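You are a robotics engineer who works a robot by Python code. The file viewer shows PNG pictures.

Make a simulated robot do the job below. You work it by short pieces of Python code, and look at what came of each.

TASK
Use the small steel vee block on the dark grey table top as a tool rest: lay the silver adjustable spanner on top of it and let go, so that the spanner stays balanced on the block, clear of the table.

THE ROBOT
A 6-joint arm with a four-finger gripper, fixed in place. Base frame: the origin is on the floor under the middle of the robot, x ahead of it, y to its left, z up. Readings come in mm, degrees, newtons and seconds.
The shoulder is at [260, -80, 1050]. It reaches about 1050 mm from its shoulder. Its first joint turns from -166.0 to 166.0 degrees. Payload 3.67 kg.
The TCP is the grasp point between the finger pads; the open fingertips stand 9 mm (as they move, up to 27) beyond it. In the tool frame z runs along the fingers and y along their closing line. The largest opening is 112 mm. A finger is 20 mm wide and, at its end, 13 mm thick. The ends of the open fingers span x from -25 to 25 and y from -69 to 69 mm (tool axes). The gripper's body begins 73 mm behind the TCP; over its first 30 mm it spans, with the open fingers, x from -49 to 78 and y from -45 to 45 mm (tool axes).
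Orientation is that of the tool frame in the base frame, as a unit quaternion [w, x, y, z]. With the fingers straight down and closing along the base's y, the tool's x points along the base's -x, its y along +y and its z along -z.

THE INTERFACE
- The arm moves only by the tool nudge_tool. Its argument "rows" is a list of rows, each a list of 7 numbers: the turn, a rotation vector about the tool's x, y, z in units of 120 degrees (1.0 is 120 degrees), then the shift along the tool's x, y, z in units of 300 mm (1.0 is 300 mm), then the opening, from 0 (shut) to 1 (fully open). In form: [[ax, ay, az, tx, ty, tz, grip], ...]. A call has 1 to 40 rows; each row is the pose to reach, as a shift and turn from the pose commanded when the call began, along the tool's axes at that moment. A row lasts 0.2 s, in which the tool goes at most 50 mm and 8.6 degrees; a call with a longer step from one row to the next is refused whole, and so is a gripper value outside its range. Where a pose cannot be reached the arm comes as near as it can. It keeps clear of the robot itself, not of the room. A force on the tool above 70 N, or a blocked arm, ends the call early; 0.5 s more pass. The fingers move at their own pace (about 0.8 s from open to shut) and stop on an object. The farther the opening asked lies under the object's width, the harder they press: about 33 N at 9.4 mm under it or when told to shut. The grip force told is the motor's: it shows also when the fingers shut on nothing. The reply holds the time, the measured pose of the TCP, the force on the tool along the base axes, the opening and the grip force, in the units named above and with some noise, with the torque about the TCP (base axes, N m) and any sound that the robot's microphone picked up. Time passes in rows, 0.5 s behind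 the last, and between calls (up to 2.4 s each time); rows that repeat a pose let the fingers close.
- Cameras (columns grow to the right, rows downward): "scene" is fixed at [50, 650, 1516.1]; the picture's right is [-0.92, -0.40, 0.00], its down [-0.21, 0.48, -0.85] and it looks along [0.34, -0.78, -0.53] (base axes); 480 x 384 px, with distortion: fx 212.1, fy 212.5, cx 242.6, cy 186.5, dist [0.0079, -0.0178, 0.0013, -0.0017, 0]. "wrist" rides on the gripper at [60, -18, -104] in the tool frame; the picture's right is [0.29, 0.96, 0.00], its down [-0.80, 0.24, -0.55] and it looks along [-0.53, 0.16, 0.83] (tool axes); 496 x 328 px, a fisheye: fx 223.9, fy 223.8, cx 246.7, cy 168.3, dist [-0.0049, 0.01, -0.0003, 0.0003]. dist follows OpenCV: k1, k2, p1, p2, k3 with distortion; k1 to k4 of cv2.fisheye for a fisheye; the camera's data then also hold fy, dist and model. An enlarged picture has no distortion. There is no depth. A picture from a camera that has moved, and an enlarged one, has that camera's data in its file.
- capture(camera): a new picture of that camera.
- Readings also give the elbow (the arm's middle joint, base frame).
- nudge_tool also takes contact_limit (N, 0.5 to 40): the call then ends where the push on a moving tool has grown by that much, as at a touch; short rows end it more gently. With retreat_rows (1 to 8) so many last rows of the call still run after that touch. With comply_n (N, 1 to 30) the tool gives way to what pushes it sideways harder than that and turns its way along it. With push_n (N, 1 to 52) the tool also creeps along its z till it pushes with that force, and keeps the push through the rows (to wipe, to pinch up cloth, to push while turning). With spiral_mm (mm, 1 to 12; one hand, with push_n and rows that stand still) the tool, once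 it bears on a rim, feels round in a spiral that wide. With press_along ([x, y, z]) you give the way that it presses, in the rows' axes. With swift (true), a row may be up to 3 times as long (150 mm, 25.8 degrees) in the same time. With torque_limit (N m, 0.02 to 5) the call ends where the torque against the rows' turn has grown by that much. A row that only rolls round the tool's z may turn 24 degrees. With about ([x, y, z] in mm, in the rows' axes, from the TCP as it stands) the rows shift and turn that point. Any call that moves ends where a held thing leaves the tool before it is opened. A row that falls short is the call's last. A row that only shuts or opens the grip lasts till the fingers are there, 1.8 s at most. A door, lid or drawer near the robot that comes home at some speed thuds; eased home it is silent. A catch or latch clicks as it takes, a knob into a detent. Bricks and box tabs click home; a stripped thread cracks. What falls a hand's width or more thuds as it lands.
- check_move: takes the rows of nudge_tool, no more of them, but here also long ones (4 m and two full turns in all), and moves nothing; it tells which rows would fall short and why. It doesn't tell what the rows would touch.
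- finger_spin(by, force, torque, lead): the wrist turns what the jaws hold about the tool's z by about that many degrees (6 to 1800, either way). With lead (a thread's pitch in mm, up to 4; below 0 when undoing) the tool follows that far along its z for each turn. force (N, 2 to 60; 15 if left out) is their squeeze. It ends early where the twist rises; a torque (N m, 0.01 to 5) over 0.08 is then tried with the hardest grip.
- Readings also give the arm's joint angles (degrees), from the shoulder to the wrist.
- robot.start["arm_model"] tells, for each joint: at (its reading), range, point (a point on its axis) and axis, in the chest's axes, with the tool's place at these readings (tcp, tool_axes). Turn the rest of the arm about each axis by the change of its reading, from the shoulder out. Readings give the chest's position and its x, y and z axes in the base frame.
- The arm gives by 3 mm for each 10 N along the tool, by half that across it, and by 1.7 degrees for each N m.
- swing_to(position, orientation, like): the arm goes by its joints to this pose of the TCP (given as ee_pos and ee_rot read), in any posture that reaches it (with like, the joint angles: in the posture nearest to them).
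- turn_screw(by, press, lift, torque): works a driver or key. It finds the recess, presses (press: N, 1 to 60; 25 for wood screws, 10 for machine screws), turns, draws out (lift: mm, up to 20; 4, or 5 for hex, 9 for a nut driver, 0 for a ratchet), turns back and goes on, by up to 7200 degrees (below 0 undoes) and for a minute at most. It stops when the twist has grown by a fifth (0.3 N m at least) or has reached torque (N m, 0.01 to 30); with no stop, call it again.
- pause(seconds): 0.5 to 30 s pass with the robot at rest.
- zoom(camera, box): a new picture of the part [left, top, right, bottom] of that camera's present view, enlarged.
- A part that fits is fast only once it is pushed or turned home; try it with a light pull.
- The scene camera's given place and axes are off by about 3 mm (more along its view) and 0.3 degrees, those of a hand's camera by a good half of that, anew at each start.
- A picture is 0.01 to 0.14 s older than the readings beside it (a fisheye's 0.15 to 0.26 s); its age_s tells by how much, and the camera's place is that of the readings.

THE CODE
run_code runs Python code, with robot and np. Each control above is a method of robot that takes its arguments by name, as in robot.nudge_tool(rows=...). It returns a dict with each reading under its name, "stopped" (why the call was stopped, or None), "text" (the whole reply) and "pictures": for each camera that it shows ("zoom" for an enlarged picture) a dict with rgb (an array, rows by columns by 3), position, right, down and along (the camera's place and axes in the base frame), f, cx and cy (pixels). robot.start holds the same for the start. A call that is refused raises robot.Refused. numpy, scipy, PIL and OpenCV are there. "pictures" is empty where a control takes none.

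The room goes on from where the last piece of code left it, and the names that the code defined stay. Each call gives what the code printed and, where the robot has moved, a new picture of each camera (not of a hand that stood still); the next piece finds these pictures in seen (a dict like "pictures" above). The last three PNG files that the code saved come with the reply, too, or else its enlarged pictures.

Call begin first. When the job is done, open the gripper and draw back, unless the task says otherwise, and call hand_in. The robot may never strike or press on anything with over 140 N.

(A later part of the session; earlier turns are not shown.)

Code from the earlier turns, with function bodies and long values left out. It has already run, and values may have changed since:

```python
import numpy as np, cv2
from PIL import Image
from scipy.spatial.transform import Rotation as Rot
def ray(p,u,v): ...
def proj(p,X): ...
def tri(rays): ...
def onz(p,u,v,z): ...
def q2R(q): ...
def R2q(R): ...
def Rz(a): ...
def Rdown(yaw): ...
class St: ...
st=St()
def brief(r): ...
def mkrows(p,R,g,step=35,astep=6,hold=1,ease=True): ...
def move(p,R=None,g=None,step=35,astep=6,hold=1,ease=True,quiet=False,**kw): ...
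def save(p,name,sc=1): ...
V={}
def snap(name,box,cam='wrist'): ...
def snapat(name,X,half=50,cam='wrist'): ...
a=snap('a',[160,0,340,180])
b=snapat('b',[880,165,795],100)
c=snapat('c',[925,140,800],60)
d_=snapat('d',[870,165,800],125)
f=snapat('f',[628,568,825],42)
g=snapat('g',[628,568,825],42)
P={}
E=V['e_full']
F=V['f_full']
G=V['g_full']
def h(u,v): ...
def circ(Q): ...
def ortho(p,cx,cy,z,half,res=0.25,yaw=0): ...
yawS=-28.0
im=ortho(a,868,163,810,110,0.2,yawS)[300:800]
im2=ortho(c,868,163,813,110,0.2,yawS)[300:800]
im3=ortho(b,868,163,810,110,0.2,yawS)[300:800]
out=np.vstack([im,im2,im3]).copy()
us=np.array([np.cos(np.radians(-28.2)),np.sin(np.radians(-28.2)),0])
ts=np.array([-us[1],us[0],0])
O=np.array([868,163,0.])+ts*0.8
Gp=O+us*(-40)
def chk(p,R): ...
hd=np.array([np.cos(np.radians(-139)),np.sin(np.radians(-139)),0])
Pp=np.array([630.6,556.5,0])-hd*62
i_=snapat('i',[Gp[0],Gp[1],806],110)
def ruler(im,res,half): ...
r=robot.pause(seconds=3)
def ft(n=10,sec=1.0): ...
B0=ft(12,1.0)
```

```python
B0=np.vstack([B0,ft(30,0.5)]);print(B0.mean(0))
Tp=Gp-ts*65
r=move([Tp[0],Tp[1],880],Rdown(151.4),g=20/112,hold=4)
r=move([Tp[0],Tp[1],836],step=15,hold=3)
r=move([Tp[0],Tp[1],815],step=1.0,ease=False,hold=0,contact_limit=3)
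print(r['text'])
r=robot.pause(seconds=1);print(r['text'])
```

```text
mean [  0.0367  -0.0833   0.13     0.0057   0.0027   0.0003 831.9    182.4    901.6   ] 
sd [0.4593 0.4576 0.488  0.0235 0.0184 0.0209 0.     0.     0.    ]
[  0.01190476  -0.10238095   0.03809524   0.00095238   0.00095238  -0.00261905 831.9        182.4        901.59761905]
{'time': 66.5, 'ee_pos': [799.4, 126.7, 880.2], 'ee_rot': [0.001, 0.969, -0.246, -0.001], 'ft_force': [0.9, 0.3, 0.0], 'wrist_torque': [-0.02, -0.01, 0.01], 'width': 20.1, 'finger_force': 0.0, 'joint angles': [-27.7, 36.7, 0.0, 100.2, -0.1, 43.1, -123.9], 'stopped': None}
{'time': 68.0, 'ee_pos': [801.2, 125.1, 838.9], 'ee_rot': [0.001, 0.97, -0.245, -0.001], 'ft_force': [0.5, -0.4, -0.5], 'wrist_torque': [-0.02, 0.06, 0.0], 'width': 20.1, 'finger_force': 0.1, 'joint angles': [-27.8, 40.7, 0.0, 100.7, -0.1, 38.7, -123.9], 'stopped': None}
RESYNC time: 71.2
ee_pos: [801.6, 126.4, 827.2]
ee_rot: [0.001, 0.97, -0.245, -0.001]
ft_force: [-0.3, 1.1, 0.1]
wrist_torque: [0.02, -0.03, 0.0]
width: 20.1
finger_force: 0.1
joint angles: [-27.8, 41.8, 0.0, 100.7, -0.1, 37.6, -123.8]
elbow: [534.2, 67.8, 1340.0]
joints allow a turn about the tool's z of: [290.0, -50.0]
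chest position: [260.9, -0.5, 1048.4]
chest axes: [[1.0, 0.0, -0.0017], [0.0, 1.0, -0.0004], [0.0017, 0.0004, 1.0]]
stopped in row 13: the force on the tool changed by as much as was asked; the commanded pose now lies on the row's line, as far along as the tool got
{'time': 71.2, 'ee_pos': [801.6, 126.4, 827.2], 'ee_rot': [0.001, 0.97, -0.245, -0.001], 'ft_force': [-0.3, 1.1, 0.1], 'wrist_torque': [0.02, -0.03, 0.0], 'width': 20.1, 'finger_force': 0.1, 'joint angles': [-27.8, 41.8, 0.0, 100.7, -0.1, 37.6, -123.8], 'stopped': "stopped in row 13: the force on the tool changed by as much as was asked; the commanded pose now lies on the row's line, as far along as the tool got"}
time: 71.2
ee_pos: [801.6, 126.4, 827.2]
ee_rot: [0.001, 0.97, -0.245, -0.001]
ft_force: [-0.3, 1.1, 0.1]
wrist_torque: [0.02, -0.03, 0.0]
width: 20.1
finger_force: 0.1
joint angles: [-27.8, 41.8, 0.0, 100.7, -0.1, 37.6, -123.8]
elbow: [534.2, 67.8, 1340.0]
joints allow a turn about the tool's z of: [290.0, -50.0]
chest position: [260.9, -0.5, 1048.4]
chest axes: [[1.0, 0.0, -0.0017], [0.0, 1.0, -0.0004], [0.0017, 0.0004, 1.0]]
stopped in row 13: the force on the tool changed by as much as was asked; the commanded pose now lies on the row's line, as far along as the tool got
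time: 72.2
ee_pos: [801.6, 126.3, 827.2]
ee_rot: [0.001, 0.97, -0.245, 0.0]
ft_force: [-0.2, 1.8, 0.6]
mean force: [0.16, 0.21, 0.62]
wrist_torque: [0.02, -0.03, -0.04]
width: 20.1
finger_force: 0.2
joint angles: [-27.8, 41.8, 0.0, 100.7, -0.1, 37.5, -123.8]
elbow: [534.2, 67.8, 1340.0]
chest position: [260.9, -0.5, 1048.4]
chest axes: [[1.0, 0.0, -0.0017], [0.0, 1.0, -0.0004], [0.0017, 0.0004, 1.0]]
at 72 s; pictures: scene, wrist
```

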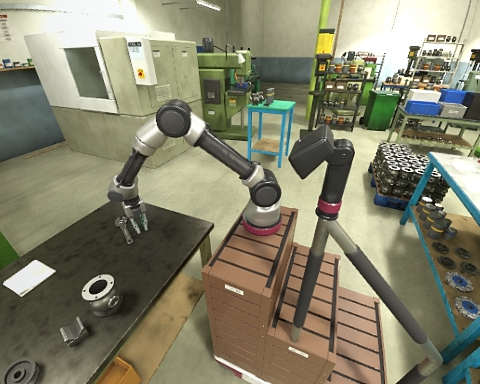

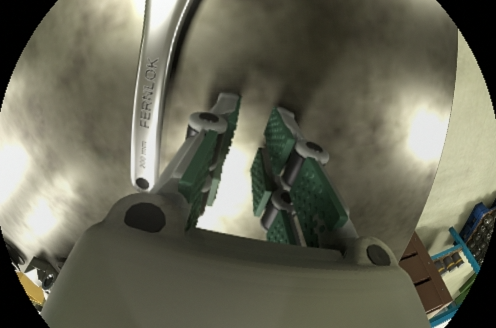

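```python
Gp=np.array([868,163,0.])+ts*1.0+us*(-40)
r=move([Tp[0],Tp[1],865],Rdown(151.4),step=15,quiet=True)
r=move([Gp[0],Gp[1],865],g=42/112,step=20,hold=3)
r=move([Gp[0],Gp[1],834],step=8,hold=2)
def settle(target,n=3,tol=0.5,**kw):
    target=np.array(target,float)
    for k in range(n):
        e=target-np.array(st.last['ee_pos'])
        if np.linalg.norm(e)<tol: break
        r=move(st.p+e*0.8,step=2,ease=False,hold=1,quiet=True,**kw)
    brief(st.last)
settle([Gp[0],Gp[1],829.0],contact_limit=4)
print(Gp,st.p)
robot.pause(seconds=0.5)
j=snapat('j',[Gp[0],Gp[1],806],70)
```

```text
{'time': 75.8, 'ee_pos': [833.2, 181.4, 864.0], 'ee_rot': [-0.001, 0.969, -0.248, 0.001], 'ft_force': [0.1, 0.8, -0.1], 'wrist_torque': [0.0, -0.03, 0.04], 'width': 41.8, 'finger_force': 0.1, 'joint angles': [-30.9, 43.4, 0.0, 89.5, -0.1, 46.8, -120.2], 'stopped': None}
{'time': 77.5, 'ee_pos': [834.3, 181.7, 834.5], 'ee_rot': [-0.001, 0.969, -0.248, 0.001], 'ft_force': [0.2, -0.2, 1.0], 'wrist_torque': [0.01, -0.01, 0.01], 'width': 41.8, 'finger_force': 0.1, 'joint angles': [-30.9, 46.1, 0.0, 89.8, -0.1, 43.8, -120.2], 'stopped': None}
{'time': 79.8, 'ee_pos': [832.7, 183.7, 827.9], 'ee_rot': [-0.001, 0.969, -0.248, 0.001], 'ft_force': [0.4, -0.3, -0.6], 'wrist_torque': [0.01, 0.04, 0.01], 'width': 41.8, 'finger_force': 0.0, 'joint angles': [-31.0, 46.7, 0.0, 89.8, -0.1, 43.2, -120.1], 'stopped': None}
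[833.22041268 182.78333405   0.        ] [832.94940312 184.58333576 828.4       ]
at 80 s; pictures: scene, wrist, 109_zoom.png
```

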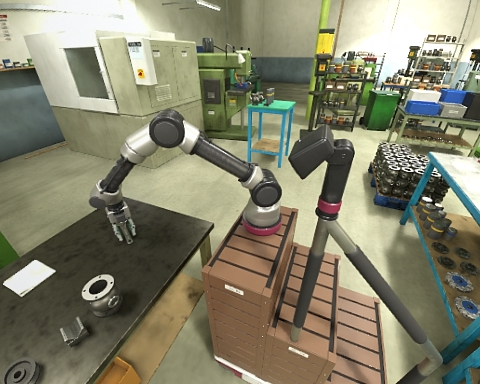

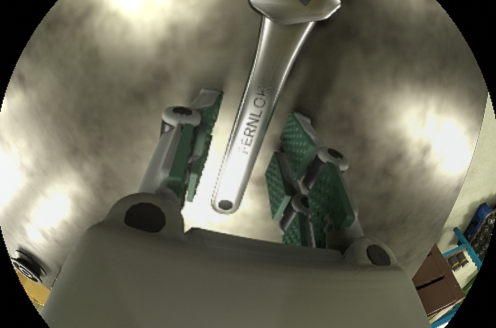

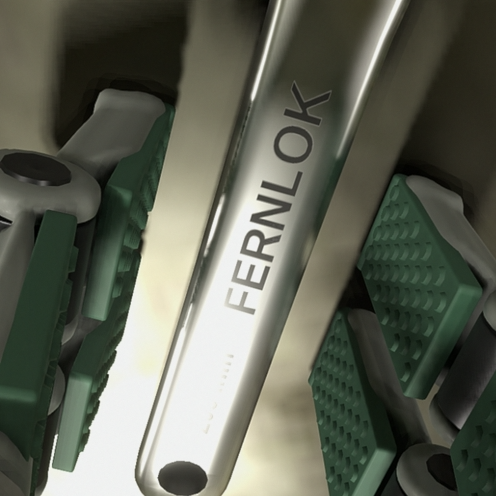

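```python
r=move(st.p+np.array([0,0,0.7]),step=2,ease=False,hold=1)
rows=[[0,0,0,0,0,0,w/112] for w in (36,31,27,24,21,18,15,12,8,4,0,0,0,0)]
r=robot.nudge_tool(rows=rows);st.g=0.0;st.last=r;brief(r)
k0=snapat('k0',[Gp[0],Gp[1],806],90)
r=move(st.p+np.array([0,0,25]),step=3,hold=3)
r=robot.pause(seconds=2);print(r['text'])
k1=snapat('k1',[Gp[0],Gp[1],831],90)
```

```text
{'time': 80.8, 'ee_pos': [832.4, 183.6, 828.8], 'ee_rot': [-0.001, 0.969, -0.248, 0.001], 'ft_force': [0.5, 0.3, -0.4], 'wrist_torque': [0.0, -0.01, 0.01], 'width': 41.8, 'finger_force': 0.0, 'joint angles': [-31.0, 46.5, 0.0, 89.9, -0.1, 43.3, -120.1], 'stopped': None}
{'time': 84.7, 'ee_pos': [832.4, 182.7, 828.1], 'ee_rot': [0.001, 0.968, -0.249, 0.0], 'ft_force': [0.6, -0.5, 0.0], 'wrist_torque': [-0.01, 0.0, 0.06], 'width': 22.3, 'finger_force': 33.3, 'joint angles': [-31.0, 46.7, 0.0, 89.5, -0.1, 43.8, -120.2], 'stopped': None}
{'time': 87.8, 'ee_pos': [833.6, 184.4, 853.8], 'ee_rot': [-0.003, 0.969, -0.248, -0.001], 'ft_force': [0.0, 0.2, -3.2], 'wrist_torque': [0.03, 0.13, -0.01], 'width': 22.3, 'finger_force': 32.3, 'joint angles': [-30.9, 44.4, 0.0, 89.3, 0.3, 46.1, -120.5], 'stopped': None}
time: 89.8
ee_pos: [833.6, 184.4, 853.8]
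ee_rot: [-0.003, 0.969, -0.248, -0.001]
ft_force: [0.5, -0.1, -2.3]
mean force: [-0.18, 0.15, -2.48]
wrist_torque: [0.1, 0.11, -0.01]
width: 22.3
finger_force: 32.5
joint angles: [-30.9, 44.4, 0.0, 89.3, 0.3, 46.1, -120.5]
elbow: [538.8, 87.5, 1325.5]
chest position: [261.1, -0.3, 1048.4]
chest axes: [[1.0, 0.0, -0.0018], [0.0, 1.0, -0.0005], [0.0018, 0.0005, 1.0]]
at 90 s; pictures: scene, wrist, 114_zoom.png, 118_zoom.png
```

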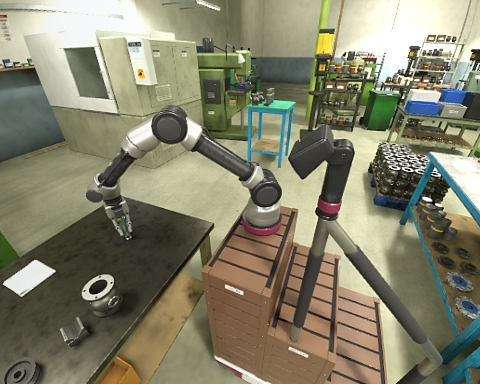

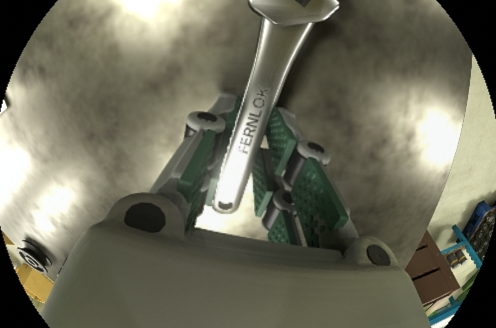

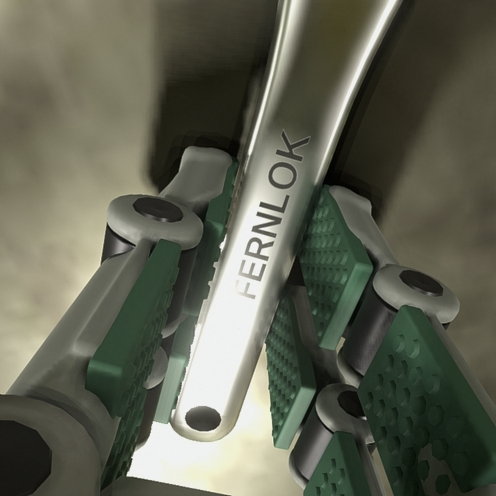

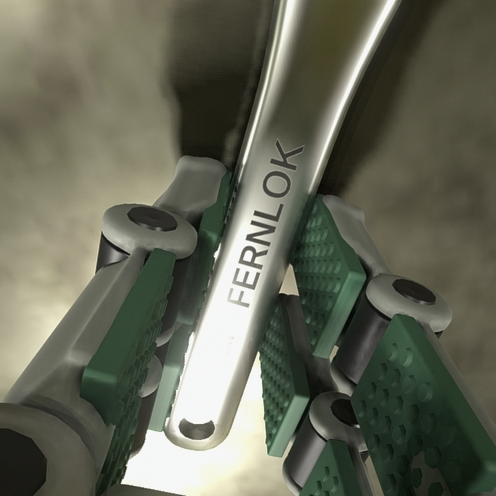

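```python
import re
def meanforce(r):
    m=r.get('mean force')
    return np.array(m)
A=[];MF=[]
for k in range(70):
    r=robot.pause(seconds=0.5);A.append(r['ft_force']+r['wrist_torque']+r['ee_pos']);MF.append(r['mean force'])
A=np.array(A);MF=np.array(MF)
Wt=-MF.mean(0)[2];T=A[:,3:6].mean(0)
print(MF.mean(0),T,A[:,3:6].std(0)/np.sqrt(len(A)))
# T = r x (0,0,-W)
rc=np.array([T[1]/Wt,-T[0]/Wt,0])*1000
Rm=q2R(r['ee_rot']);print('COM base offset',rc,'tool',Rm.T@rc,'W',Wt)
k2=snapat('k2',[Gp[0],Gp[1],831],90)
Image.fromarray(np.hstack([V['k0_full']['rgb'],V['k1_full']['rgb'],V['k2_full']['rgb']])).save('cmp.png')
print(np.abs(V['k1_full']['rgb'].astype(float)-V['k2_full']['rgb']).mean())
```

```text
[-0.05942857  0.04028571 -2.63857143] [0.05857143 0.119      0.00271429] [0.00248494 0.0024172  0.00215635]
COM base offset [ 45.10016243 -22.19815918   0.        ] tool [50.21879496 -2.19769459 -0.16028932] W 2.638571428571428
10.566841643718856
at 126 s; pictures: scene, wrist, cmp.png
```

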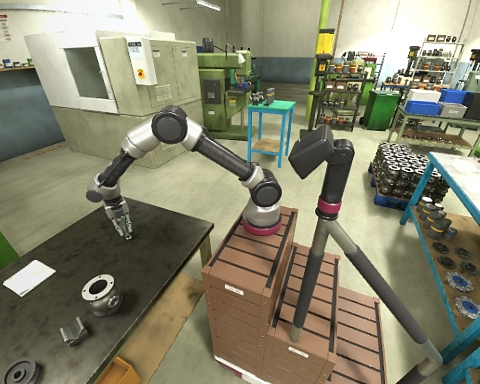

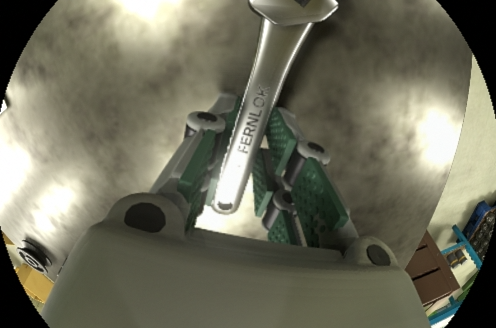

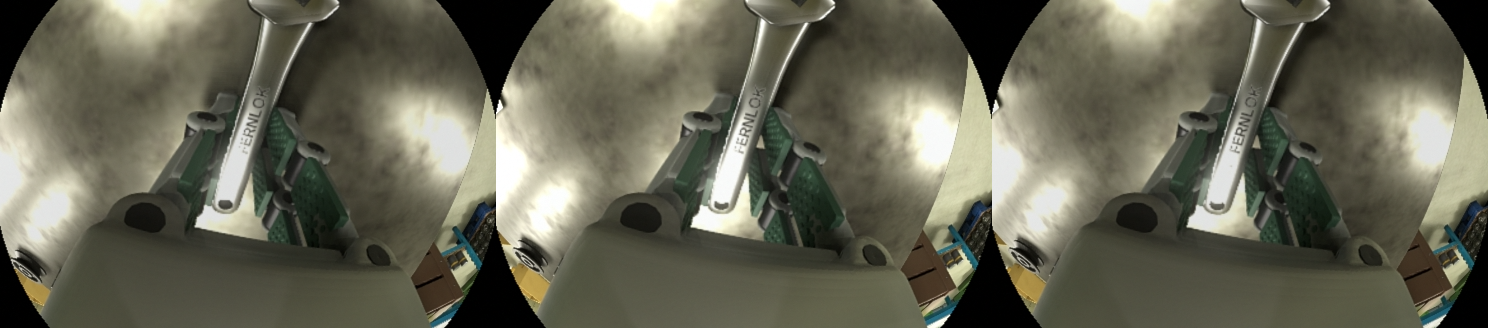

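```python
r=move([833,184,965],step=20,quiet=True)
r=move([790,400,965],Rdown(90),step=22,astep=4,quiet=True)
YAW=41.0
hd=np.array([np.cos(np.radians(YAW-180)),np.sin(np.radians(YAW-180)),0])
BC=np.array([630.6,556.5,843.5])
Pp=BC-hd*59;print(Pp)
r=move([730,520,955],Rdown(55),step=18,astep=4,quiet=True)
r=move([Pp[0],Pp[1],942],Rdown(YAW),step=14,astep=3,hold=3)
robot.pause(seconds=0.6)
m1=snapat('m1',BC,70)
```

```text
RESYNC time: 126.8
ee_pos: [832.4, 182.7, 893.8]
ee_rot: [-0.003, 0.969, -0.248, 0.0]
ft_force: [-0.1, 0.4, 0.3]
wrist_torque: [-0.02, -0.02, 0.01]
width: 0.1
finger_force: 26.9
joint angles: [-30.9, 41.2, 0.0, 88.7, 0.2, 49.8, -120.3]
elbow: [524.6, 80.0, 1344.8]
joints allow a turn about the tool's z of: [290.0, -50.0]
chest position: [261.0, -0.4, 1048.4]
chest axes: [[1.0, 0.0, -0.0017], [0.0, 1.0, -0.0005], [0.0017, 0.0005, 1.0]]
stopped in row 5: the held thing left the tool; the commanded pose is now the measured one
[675.12786523 595.20748271 843.5       ]
{'time': 136.9, 'ee_pos': [675.2, 596.0, 938.8], 'ee_rot': [0.003, -0.35, 0.937, 0.001], 'ft_force': [0.0, -0.3, 0.1], 'wrist_torque': [0.01, 0.01, -0.01], 'width': 0.1, 'finger_force': 26.8, 'joint angles': [-63.6, 68.7, 0.0, 25.4, -0.3, 85.6, 22.6], 'stopped': None}
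at 138 s; pictures: scene, wrist, 199_zoom.png
```

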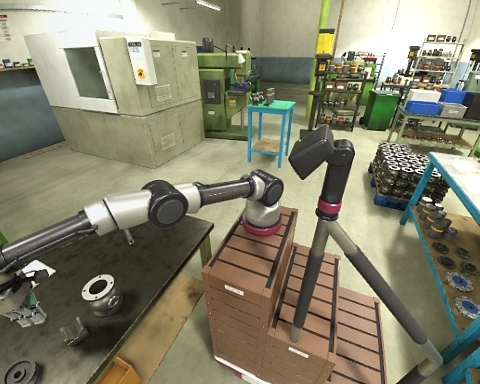

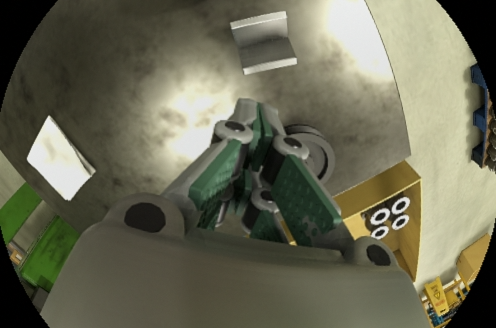

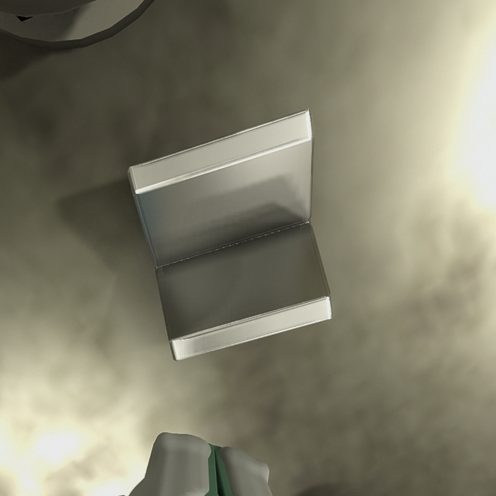

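```python
print(tri([ray(m1,309,111),ray(f,146,121),ray(g,134,16)]))
for uv in [(128,168),(309,111),(331,318),(174,361)]: print(onz(m1,*uv,843.5).round(1))
_move=move
def move(p,R=None,g=None,ok_stop=False,**kw):
    r=_move(p,R,g,**kw)
    if r['stopped'] and not ok_stop: raise RuntimeError(r['stopped'])
    return r
r=move([730,520,960],Rdown(55),g=0.6,quiet=True)
r=move([800,350,960],Rdown(110),quiet=True)
r=move([880,160,930],Rdown(151.4),hold=3)
robot.pause(seconds=0.6)
n1=snapat('n1',[868,163,806],110)
zz=robot.zoom(camera='scene',box=[95,200,155,260])
```

```text
(array([600.64059404, 540.92711284, 844.5376254 ]), [0.43, 0.86, 0.93])
[645.9 525.9 843.5]
[600.9 540.9 843.5]
[615.7 586.5 843.5]
[661.  571.8 843.5]
{'time': 144.6, 'ee_pos': [878.4, 161.7, 929.8], 'ee_rot': [0.002, 0.969, -0.248, 0.002], 'ft_force': [-0.8, -0.6, 0.2], 'wrist_torque': [0.01, 0.0, -0.01], 'width': 67.2, 'finger_force': 0.0, 'joint angles': [-27.4, 43.0, 0.0, 79.0, -0.4, 57.9, -123.6], 'stopped': None}
at 145 s; pictures: scene, wrist, 206_zoom.png, 207_zoom.png
```

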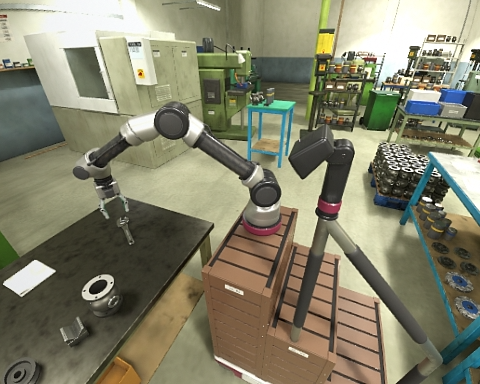

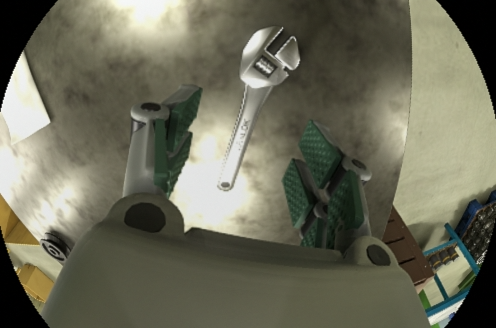

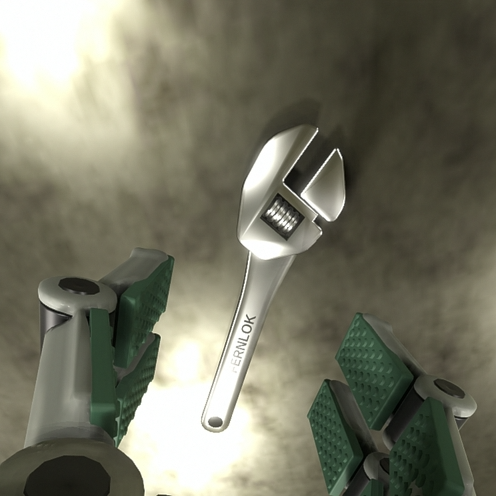

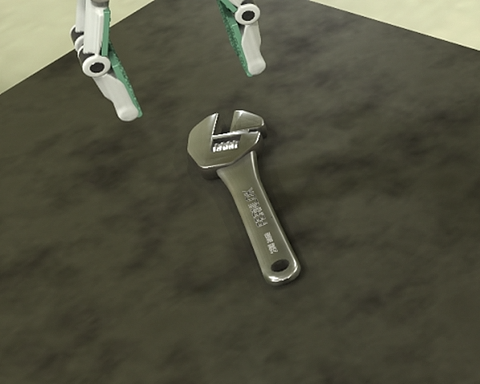

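```python
Image.fromarray(np.hstack([V['k1']['rgb'],V['k2']['rgb']])).resize((1488,744),Image.LANCZOS).save('cmp.png')
print(onz(n1,215,422,807),onz(n1,283,215,813.2))
r=move([850,175,880],Rdown(151.4),step=20,hold=3)
robot.pause(seconds=0.6)
n2=snapat('n2',[860,160,806],100)
Image.fromarray(np.vstack([ruler(ortho(p,860,160,809,120,0.2,-28)[350:850],0.2,120) for p in (n1,n2)])).save('ortho.png')
```

```text
[773.26181369 210.77774653 807.        ] [908.15030838 135.2881372  813.2       ]
{'time': 147.1, 'ee_pos': [849.2, 175.3, 880.0], 'ee_rot': [0.002, 0.969, -0.248, 0.002], 'ft_force': [0.1, -0.2, -0.6], 'wrist_torque': [0.0, 0.03, -0.01], 'width': 67.2, 'finger_force': 0.1, 'joint angles': [-29.7, 43.8, 0.0, 86.0, -0.5, 50.1, -121.2], 'stopped': None}
at 148 s; pictures: scene, wrist, cmp.png, ortho.png
```

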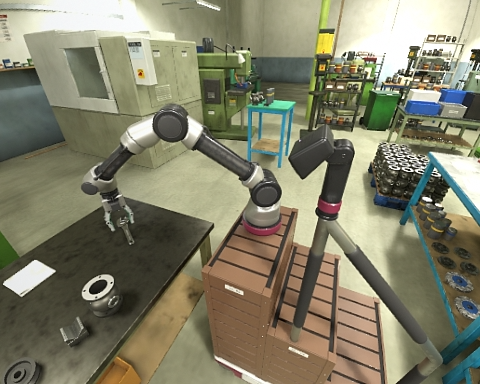

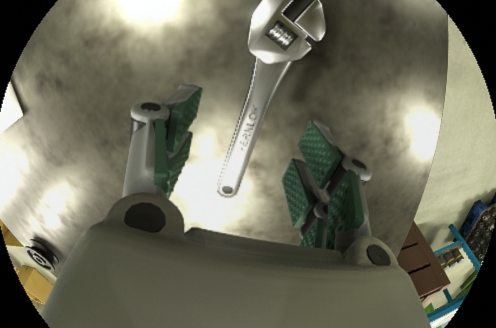

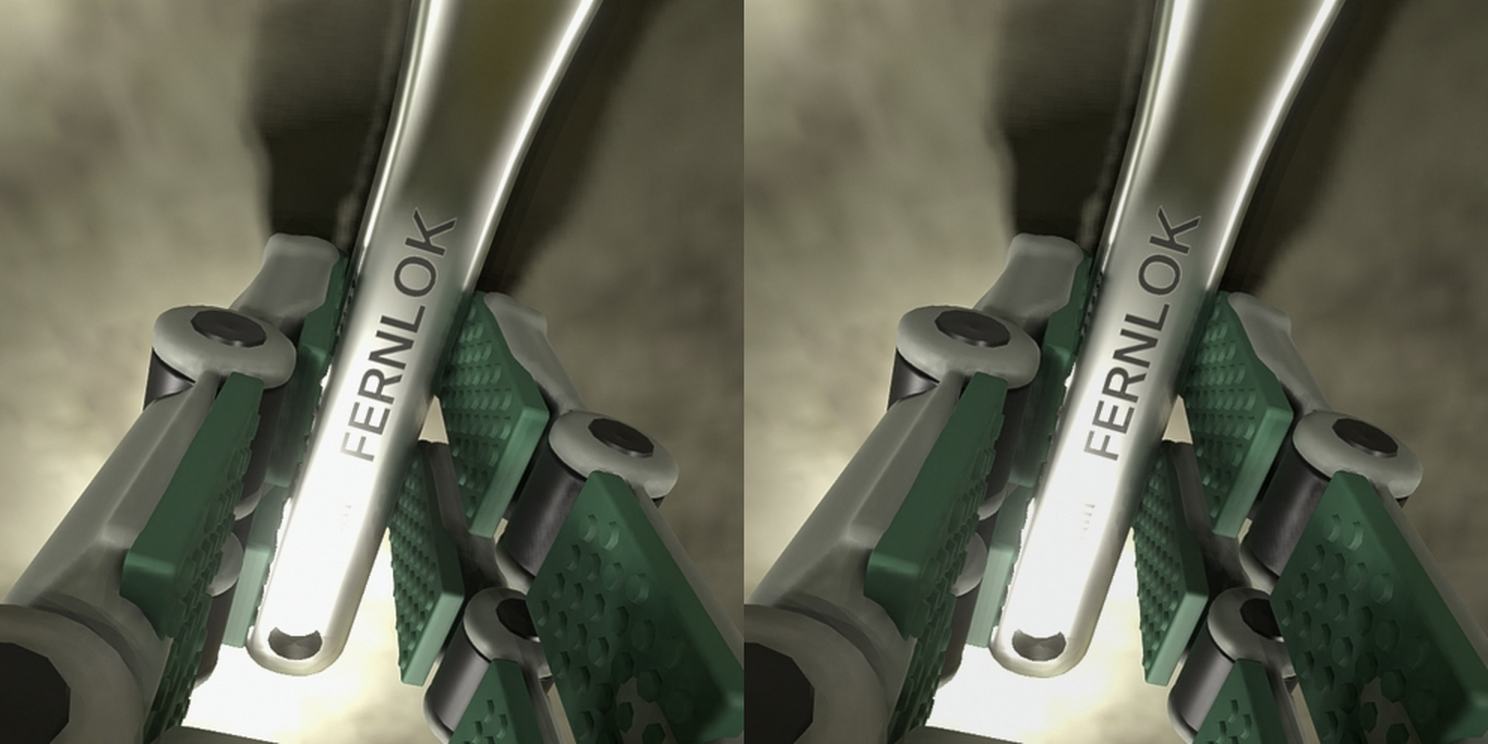

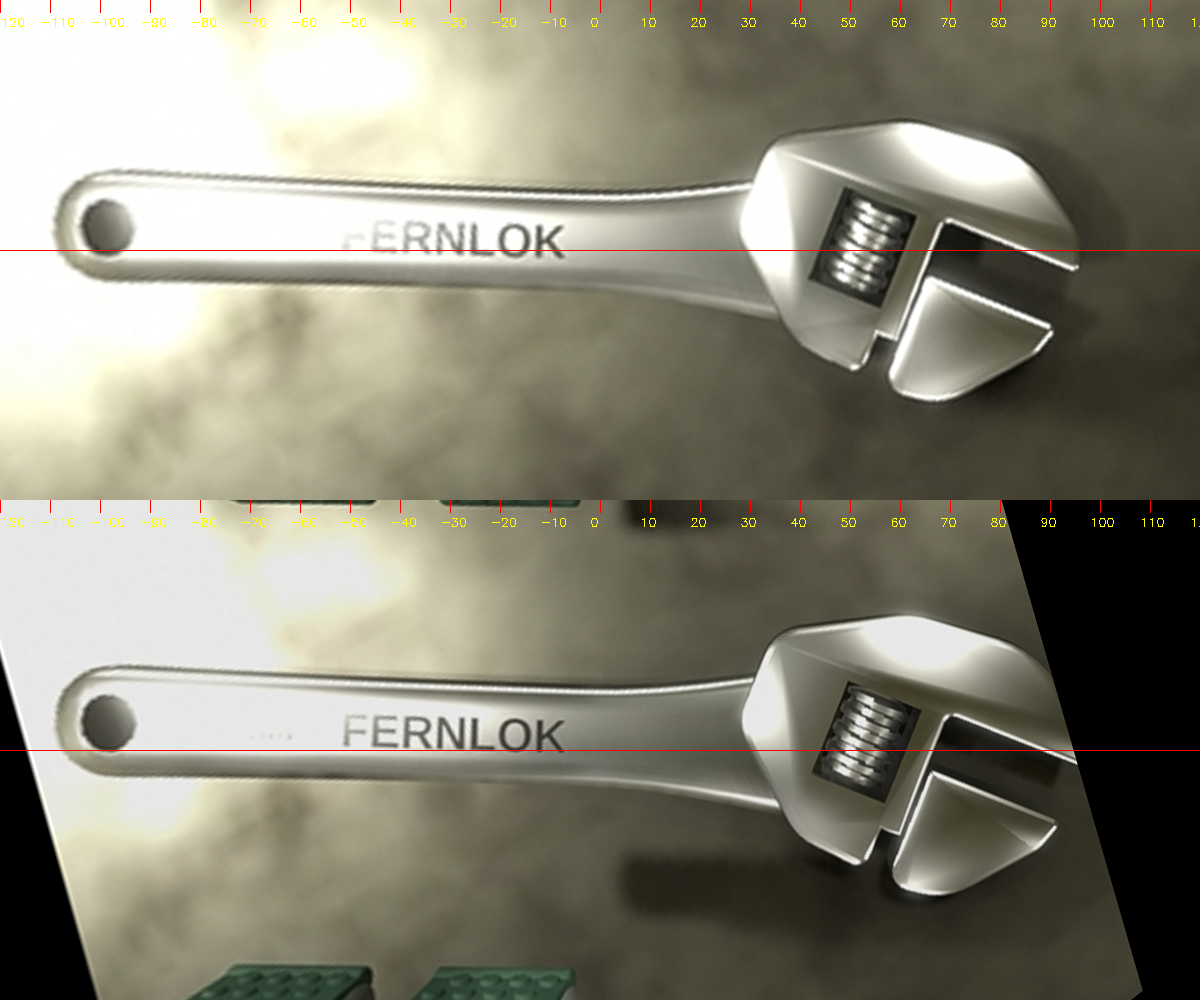

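```python
u0=np.array([np.cos(np.radians(-28)),np.sin(np.radians(-28)),0]); t0=np.array([-u0[1],u0[0],0])
G2=np.array([860,160,0.])+u0*(-11)+t0*1.8;print(G2)
r=move([G2[0],G2[1],850],Rdown(150.3),g=34/112,step=10,hold=3)
r=move([G2[0],G2[1],834],step=5,hold=2,contact_limit=4)
settle([G2[0],G2[1],833],n=2,contact_limit=4)
r=move(st.p+np.array([0,0,-9]),step=0.8,ease=False,hold=0,contact_limit=2.5,ok_stop=True)
r=robot.pause(seconds=1);print(r['ee_pos'],r['mean force'])
j2=snapat('j2',[G2[0],G2[1],806],70)
sc=snapat('sc',[G2[0],G2[1],815],22,'scene')
```

```text
[851.13262529 166.75349286   0.        ]
{'time': 149.6, 'ee_pos': [850.1, 165.4, 848.5], 'ee_rot': [0.002, 0.966, -0.257, 0.003], 'ft_force': [-0.4, 0.3, -0.4], 'wrist_torque': [0.0, -0.02, -0.01], 'width': 34.3, 'finger_force': 0.1, 'joint angles': [-29.0, 45.8, 0.0, 87.6, -0.5, 46.3, -120.8], 'stopped': None}
{'time': 151.6, 'ee_pos': [850.2, 167.2, 833.1], 'ee_rot': [0.002, 0.966, -0.257, 0.003], 'ft_force': [-0.8, 0.0, 1.0], 'wrist_torque': [0.03, 0.0, 0.0], 'width': 34.3, 'finger_force': 0.1, 'joint angles': [-29.1, 47.2, 0.0, 87.7, -0.5, 44.8, -120.8], 'stopped': None}
{'time': 152.2, 'ee_pos': [851.3, 166.8, 833.2], 'ee_rot': [0.002, 0.966, -0.257, 0.003], 'ft_force': [-0.5, -0.7, -0.1], 'wrist_torque': [0.03, 0.01, 0.0], 'width': 34.3, 'finger_force': 0.1, 'joint angles': [-29.0, 47.2, 0.0, 87.7, -0.5, 44.8, -120.9], 'stopped': None}
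RESYNC time: 154.8
ee_pos: [850.7, 166.7, 827.6]
ee_rot: [0.002, 0.966, -0.257, 0.003]
ft_force: [-0.3, 0.1, -0.2]
wrist_torque: [0.0, 0.02, -0.03]
width: 34.3
finger_force: 0.0
joint angles: [-29.0, 47.8, 0.0, 87.6, -0.5, 44.4, -120.8]
elbow: [556.0, 86.6, 1303.0]
joints allow a turn about the tool's z of: [290.0, -50.0]
chest position: [262.3, 1.0, 1048.5]
chest axes: [[1.0, 0.0, -0.0017], [0.0, 1.0, -0.0005], [0.0017, 0.0005, 1.0]]
stopped in row 10: the force on the tool changed by as much as was asked; the commanded pose now lies on the row's line, as far along as the tool got
{'time': 154.8, 'ee_pos': [850.7, 166.7, 827.6], 'ee_rot': [0.002, 0.966, -0.257, 0.003], 'ft_force': [-0.3, 0.1, -0.2], 'wrist_torque': [0.0, 0.02, -0.03], 'width': 34.3, 'finger_force': 0.0, 'joint angles': [-29.0, 47.8, 0.0, 87.6, -0.5, 44.4, -120.8], 'stopped': "stopped in row 10: the force on the tool changed by as much as was asked; the commanded pose now lies on the row's line, as far along as the tool got"}
[850.7, 166.7, 827.7] [0.15, 0.13, -0.04]
at 156 s; pictures: scene, wrist, 220_zoom.png, 222_zoom.png
```

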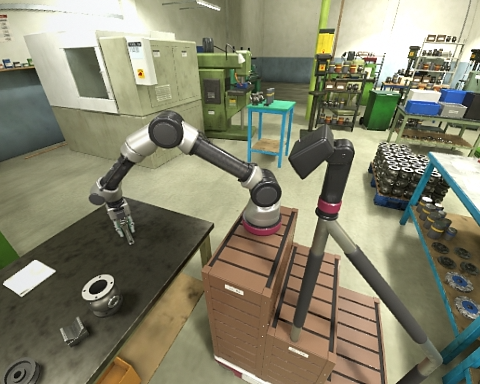

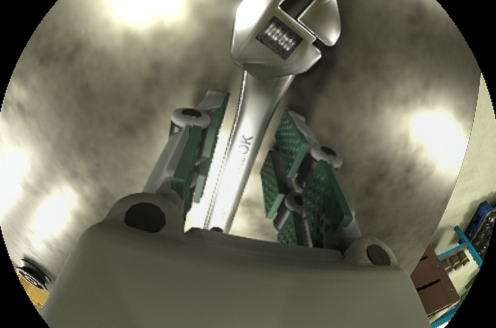

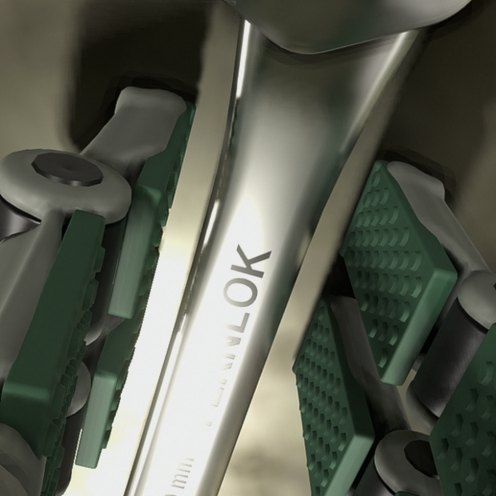

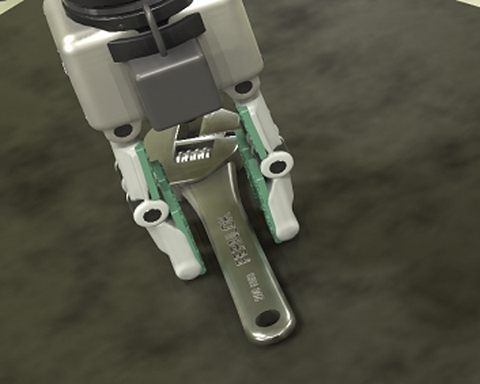

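```python
r=move(st.p+np.array([0,0,-0.4]),step=1,ease=False,hold=1)
rows=[[0,0,0,0,0,0,w/112] for w in (30,27,25,23,21,19,17,14,11,7,3,0,0,0,0)]
r=robot.nudge_tool(rows=rows);st.g=0.0;st.last=r;brief(r)
r=robot.pause(seconds=1);print(r['ee_pos'],r['mean force'],r['width'])
BOX=[190,20,340,170]
q0=snap('q0',BOX)
r=move(st.p+np.array([0,0,15]),step=1.5,hold=3)
def weigh(n=20):
    A=[];MF=[]
    for k in range(n):
        r=robot.pause(seconds=0.5);A.append(r['wrist_torque']);MF.append(r['mean force'])
    F=np.mean(MF,0);T=np.mean(A,0);Rm=q2R(r['ee_rot'])
    print('F',F.round(2),'T tool',(Rm.T@T).round(4),'pos',r['ee_pos'],'w',r['width'],'COM tool',(Rm.T@np.array([T[1],-T[0],0])/2.62*1000).round(1))
    return F,Rm.T@T
weigh(16)
q1=snap('q1',BOX)
sc=snapat('sc',[G2[0],G2[1],825],18,'scene')
```

```text
{'time': 156.2, 'ee_pos': [850.7, 166.7, 827.4], 'ee_rot': [0.002, 0.966, -0.257, 0.003], 'ft_force': [-0.2, 0.2, 0.4], 'wrist_torque': [0.01, 0.01, -0.01], 'width': 34.3, 'finger_force': 0.1, 'joint angles': [-29.0, 47.8, 0.0, 87.6, -0.5, 44.4, -120.8], 'stopped': None}
{'time': 160.2, 'ee_pos': [851.5, 166.7, 827.9], 'ee_rot': [0.001, 0.966, -0.257, 0.0], 'ft_force': [0.1, -0.3, 1.6], 'wrist_torque': [-0.03, -0.05, -0.01], 'width': 23.6, 'finger_force': 31.9, 'joint angles': [-28.9, 48.0, 0.0, 87.0, -0.1, 45.0, -121.3], 'stopped': None}
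[851.5, 166.7, 827.9] [0.33, -0.25, 2.01] 23.6
{'time': 164.5, 'ee_pos': [851.6, 167.5, 843.3], 'ee_rot': [0.002, 0.967, -0.256, -0.002], 'ft_force': [-0.8, 0.6, -2.2], 'wrist_torque': [0.01, 0.06, -0.01], 'width': 23.6, 'finger_force': 32.1, 'joint angles': [-28.8, 46.7, 0.0, 86.9, 0.0, 46.5, -121.5], 'stopped': None}
F [-0.06  0.03 -2.71] T tool [ 0.008  -0.0427 -0.0034] pos [851.5, 167.5, 843.2] w 23.6 COM tool [16.3  3.1 -0. ]
at 173 s; pictures: scene, wrist, 227_zoom.png, 245_zoom.png, 247_zoom.png
```

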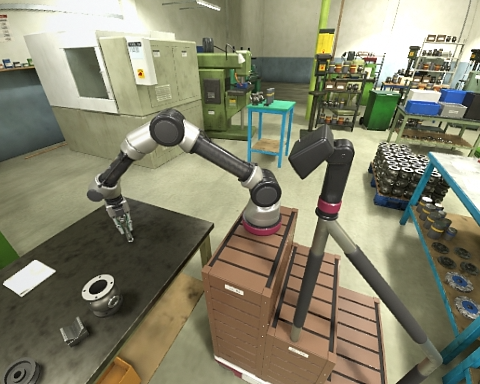

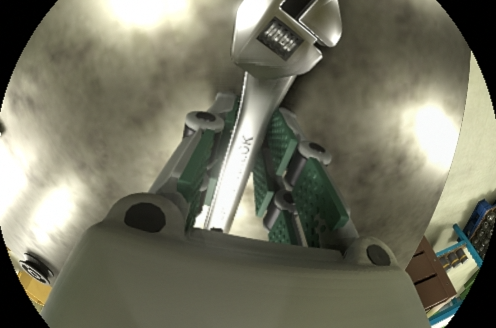

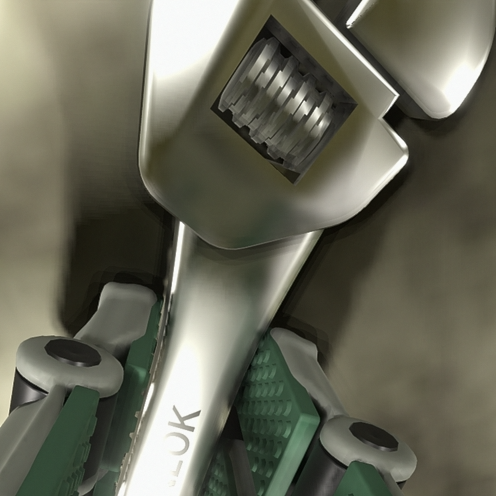

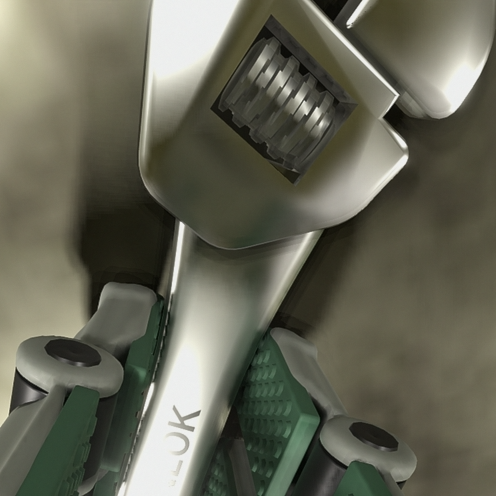

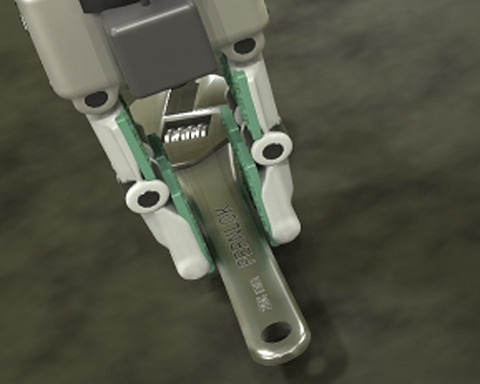

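```python
def shift(p0,p1,box=(130,10,420,250)):
    x0,y0,x1,y1=box
    def ed(p):
        g_=cv2.cvtColor(np.asarray(p['rgb'],np.uint8),cv2.COLOR_RGB2GRAY).astype(np.float32)
        g_=cv2.GaussianBlur(g_,(0,0),1.2)
        return np.sqrt(np.hypot(cv2.Sobel(g_,cv2.CV_32F,1,0),cv2.Sobel(g_,cv2.CV_32F,0,1)))[y0:y1,x0:x1]
    return cv2.phaseCorrelate(ed(p0),ed(p1))
p0=st.p.copy()
for k in range(2):
    move(p0+[0,0,15],step=15,ease=False,hold=1,quiet=True); move(p0,step=15,ease=False,hold=1,quiet=True)
robot.pause(seconds=0.5);q2=snap('q2',BOX);print('shift',shift(q1,q2),st.last['width'])
r=move([820,300,850],Rdown(120),step=8,astep=2,hold=1)
r=move([790,440,850],Rdown(90),step=8,astep=2,hold=2)
robot.pause(seconds=0.5);q3=snap('q3',BOX);print('shift',shift(q1,q3),st.last['width'])
```

```text
shift ((0.022817371388441643, 0.019174875087401233), 1.0167275557782915) 23.6
{'time': 180.7, 'ee_pos': [821.8, 300.9, 849.8], 'ee_rot': [0.0, 0.867, -0.498, -0.003], 'ft_force': [0.4, 0.2, -2.9], 'wrist_torque': [0.03, 0.03, 0.0], 'width': 23.6, 'finger_force': 31.6, 'joint angles': [-40.0, 50.4, 0.0, 77.7, 0.2, 51.9, -80.4], 'stopped': None}
{'time': 186.0, 'ee_pos': [791.4, 441.4, 851.5], 'ee_rot': [0.002, 0.71, -0.705, -0.004], 'ft_force': [0.0, 0.2, -2.7], 'wrist_torque': [0.05, -0.03, -0.04], 'width': 23.6, 'finger_force': 32.3, 'joint angles': [-49.7, 59.8, 0.0, 57.8, 0.4, 62.3, -40.8], 'stopped': None}
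shift ((0.7224851872213094, -0.32339746799560487), 0.34615217293633355) 23.6
at 187 s; pictures: scene, wrist, 254_zoom.png, 258_zoom.png
```

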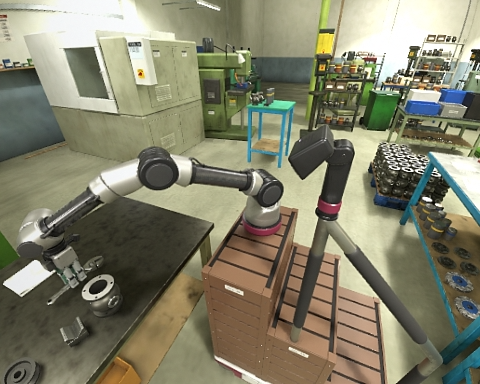

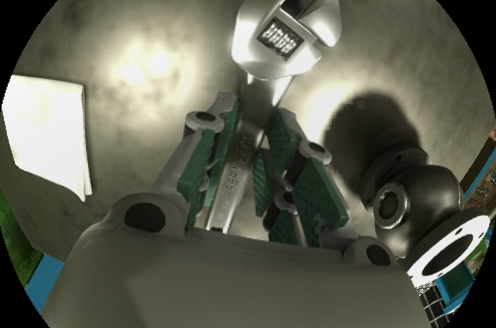

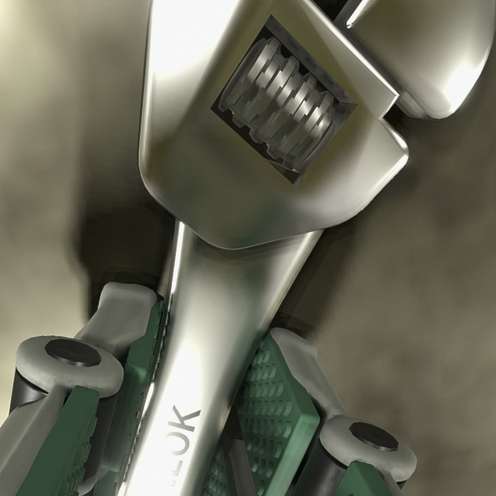

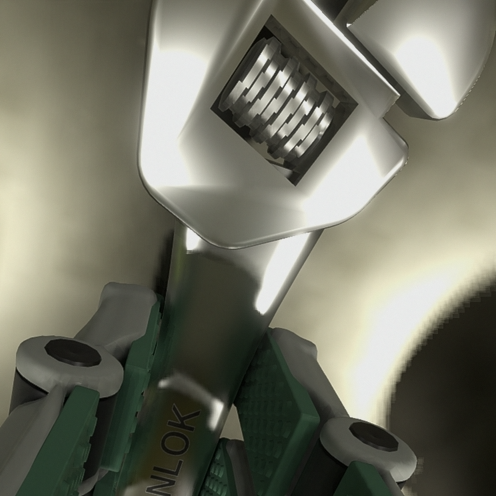

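```python
sv=snapat('sv',[791,425,828],24,'scene')
vv=snapat('vv',[624,450,850],70)
r=move([785,450,940],Rdown(88),step=5,hold=1)
r=move([720,540,940],Rdown(55),step=7,astep=2,hold=1)
Pp=BC-hd*27;print(Pp)
r=move([Pp[0],Pp[1],938],Rdown(YAW),step=6,astep=1.5,hold=2)
robot.pause(seconds=0.6)
m2=snap('m2',[170,0,370,200])
```

```text
{'time': 191.8, 'ee_pos': [786.3, 452.0, 939.8], 'ee_rot': [-0.001, -0.696, 0.718, 0.002], 'ft_force': [1.1, 0.0, -2.2], 'wrist_torque': [0.05, -0.01, 0.03], 'width': 23.6, 'finger_force': 31.8, 'joint angles': [-50.5, 55.4, 0.0, 52.6, 0.1, 72.1, -37.8], 'stopped': None}
{'time': 196.7, 'ee_pos': [721.6, 540.0, 942.5], 'ee_rot': [0.0, -0.463, 0.886, 0.002], 'ft_force': [0.1, -0.4, -2.7], 'wrist_torque': [0.06, -0.02, 0.03], 'width': 23.6, 'finger_force': 31.7, 'joint angles': [-58.4, 61.1, 0.0, 40.8, 0.1, 77.9, 3.3], 'stopped': None}
[650.97715867 574.21359378 843.5       ]
{'time': 200.6, 'ee_pos': [651.1, 574.3, 939.5], 'ee_rot': [0.001, -0.353, 0.936, 0.001], 'ft_force': [0.3, 0.5, -3.5], 'wrist_torque': [0.02, -0.02, -0.03], 'width': 23.6, 'finger_force': 31.7, 'joint angles': [-64.3, 58.5, 0.0, 46.4, 0.1, 74.8, 23.0], 'stopped': None}
at 201 s; pictures: scene, wrist, 261_zoom.png, 263_zoom.png, 268_zoom.png
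```

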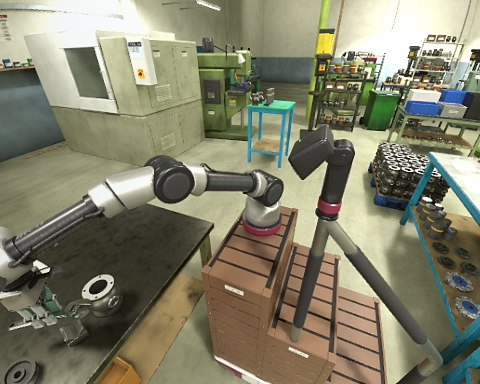

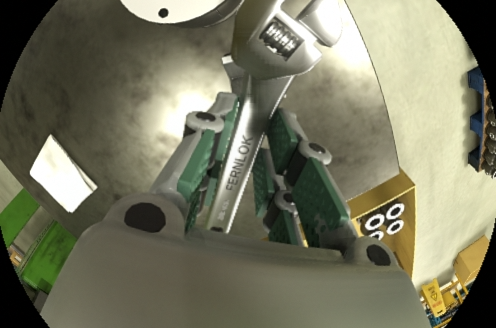

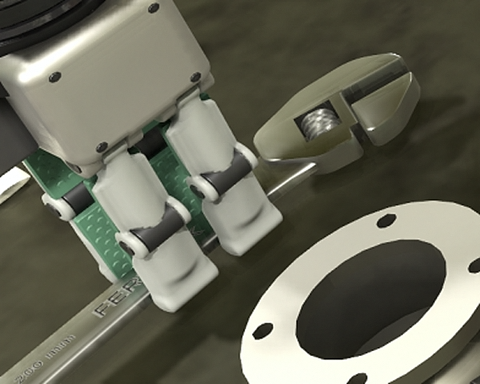

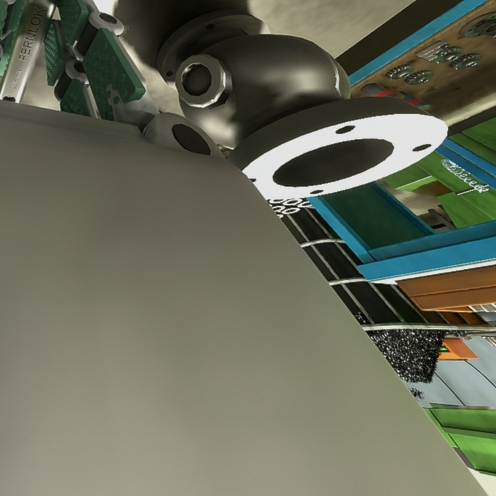

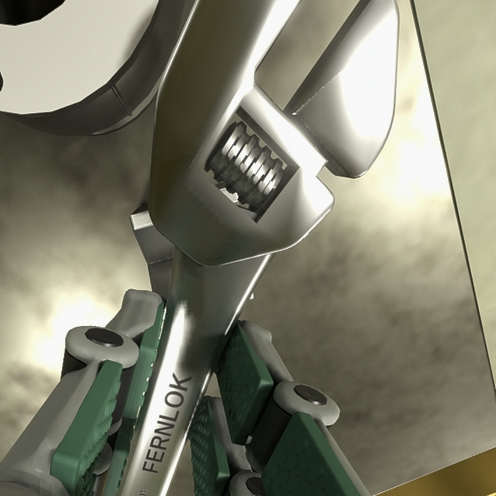

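```python
r=robot.pause(seconds=0.5);pm=np.array(r['ee_pos']);Rm=q2R(r['ee_rot'])
def tool_pt(p,u,v,zt):
    o,d=ray(p,u,v);o=Rm.T@(o-pm);d=Rm.T@d;return o+d*(zt-o[2])/d[2]
for nm,uv,zt in [('head rear',(210,265),15.5),('L corner',(152,220),16),('L side',(158,95),18),('L top',(185,5),19),('R corner',(332,197),16),('R rear',(295,245),16),('K end',(184,377),18.5),('worm',(245,170),15)]:
    print(nm,tool_pt(m2,*uv,zt).round(1))
fl=[onz(m2,*uv,898) for uv in [(5,112),(60,108),(110,80),(145,35),(160,0)]]
bu=[onz(m2,*uv,849) for uv in [(40,128),(90,134),(130,120),(155,92)]]
vc=np.array([624.5,449.5])
print([np.linalg.norm(q[:2]-vc).round(1) for q in fl],[np.linalg.norm(q[:2]-vc).round(1) for q in bu])
print(onz(m2,131,213,843.5))
# outline from first ortho (s,t old frame), K end at s=-5
outl=np.array([(-108,1),(-104,9),(-97,12),(0,10),(20,11),(33,13),(39,22),(65,26),(84,22),(94,13),(101,1),(101,-2),(74,7),(71,-5),(95,-15),(75,-29),(64,-27),(57,-23),(44,-18),(39,-15),(20,-11),(0,-9),(-97,-9),(-104,-7)],float)
def plan(tcp,yaw,s_tcp,name):
    h_=np.array([np.cos(np.radians(yaw-180)),np.sin(np.radians(yaw-180))]);l_=np.array([-h_[1],h_[0]])
    f_=lambda q:tcp[:2]+np.outer(q[:,0]-s_tcp,h_)+np.outer(q[:,1]-0.5,l_)
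    im=np.full((900,900,3),255,np.uint8);px=lambda q:np.round(np.c_[(q[:,0]-630)*3.2+450,450-(q[:,1]-540)*3.2]).astype(np.int32)
    for k in 'AB': cv2.fillPoly(im,[px(np.array([P[k+x][:2] for x in ('_near_out','_far_out','_far_in','_near_in')]))],(150,150,255))
    Q=f_(outl);cv2.polylines(im,[px(Q)],True,(0,0,0),1)
    cv2.polylines(im,[px(f_(np.array([(39,22),(32,5),(39,-14)],float)))],False,(0,0,0),1)
    for s0 in (-25,5):
        for sg in (1,-1): cv2.polylines(im,[px(f_(np.array([(s0+s_tcp,sg*12),(s0+20+s_tcp,sg*12),(s0+20+s_tcp,sg*25),(s0+s_tcp,sg*25)],float)))],True,(0,150,0),1)
    cv2.circle(im,tuple(int(x) for x in px(vc[None])[0]),int(45*3.2),(255,0,0),1)
    cv2.circle(im,tuple(int(x) for x in px(f_(np.array([[9.,0.5]])))[0]),5,(255,0,0),-1)
    Image.fromarray(im).save(name)
    dense=np.vstack([np.linspace(Q[i],Q[(i+1)%len(Q)],20) for i in range(len(Q))])
    print('gap to valve',np.linalg.norm(dense-vc,axis=1).min()-45)
Kx=tool_pt(m2,184,377,18.5)[0];s_tcp=-5-Kx;print('s_tcp',s_tcp)
plan(pm,41,s_tcp,'plan.png')
```

```text
head rear [41.  -2.3 15.5]
L corner [ 47.1 -20.6  16. ]
L side [ 72.4 -25.8  18. ]
L top [ 88.5 -24.2  19. ]
R corner [65.5 22.5 16. ]
R rear [52.4 18.4 16. ]
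K end [ 4.7  1.3 18.5]
worm [64.4 -1.3 15. ]
[np.float64(44.7), np.float64(45.0), np.float64(45.5), np.float64(45.8), np.float64(45.6)] [np.float64(46.0), np.float64(48.0), np.float64(49.9), np.float64(49.6)]
[643.89626167 525.1007483  843.5       ]
s_tcp -9.654998869752973
gap to valve 10.848462509055011
at 202 s; pictures: scene, wrist, plan.png
```

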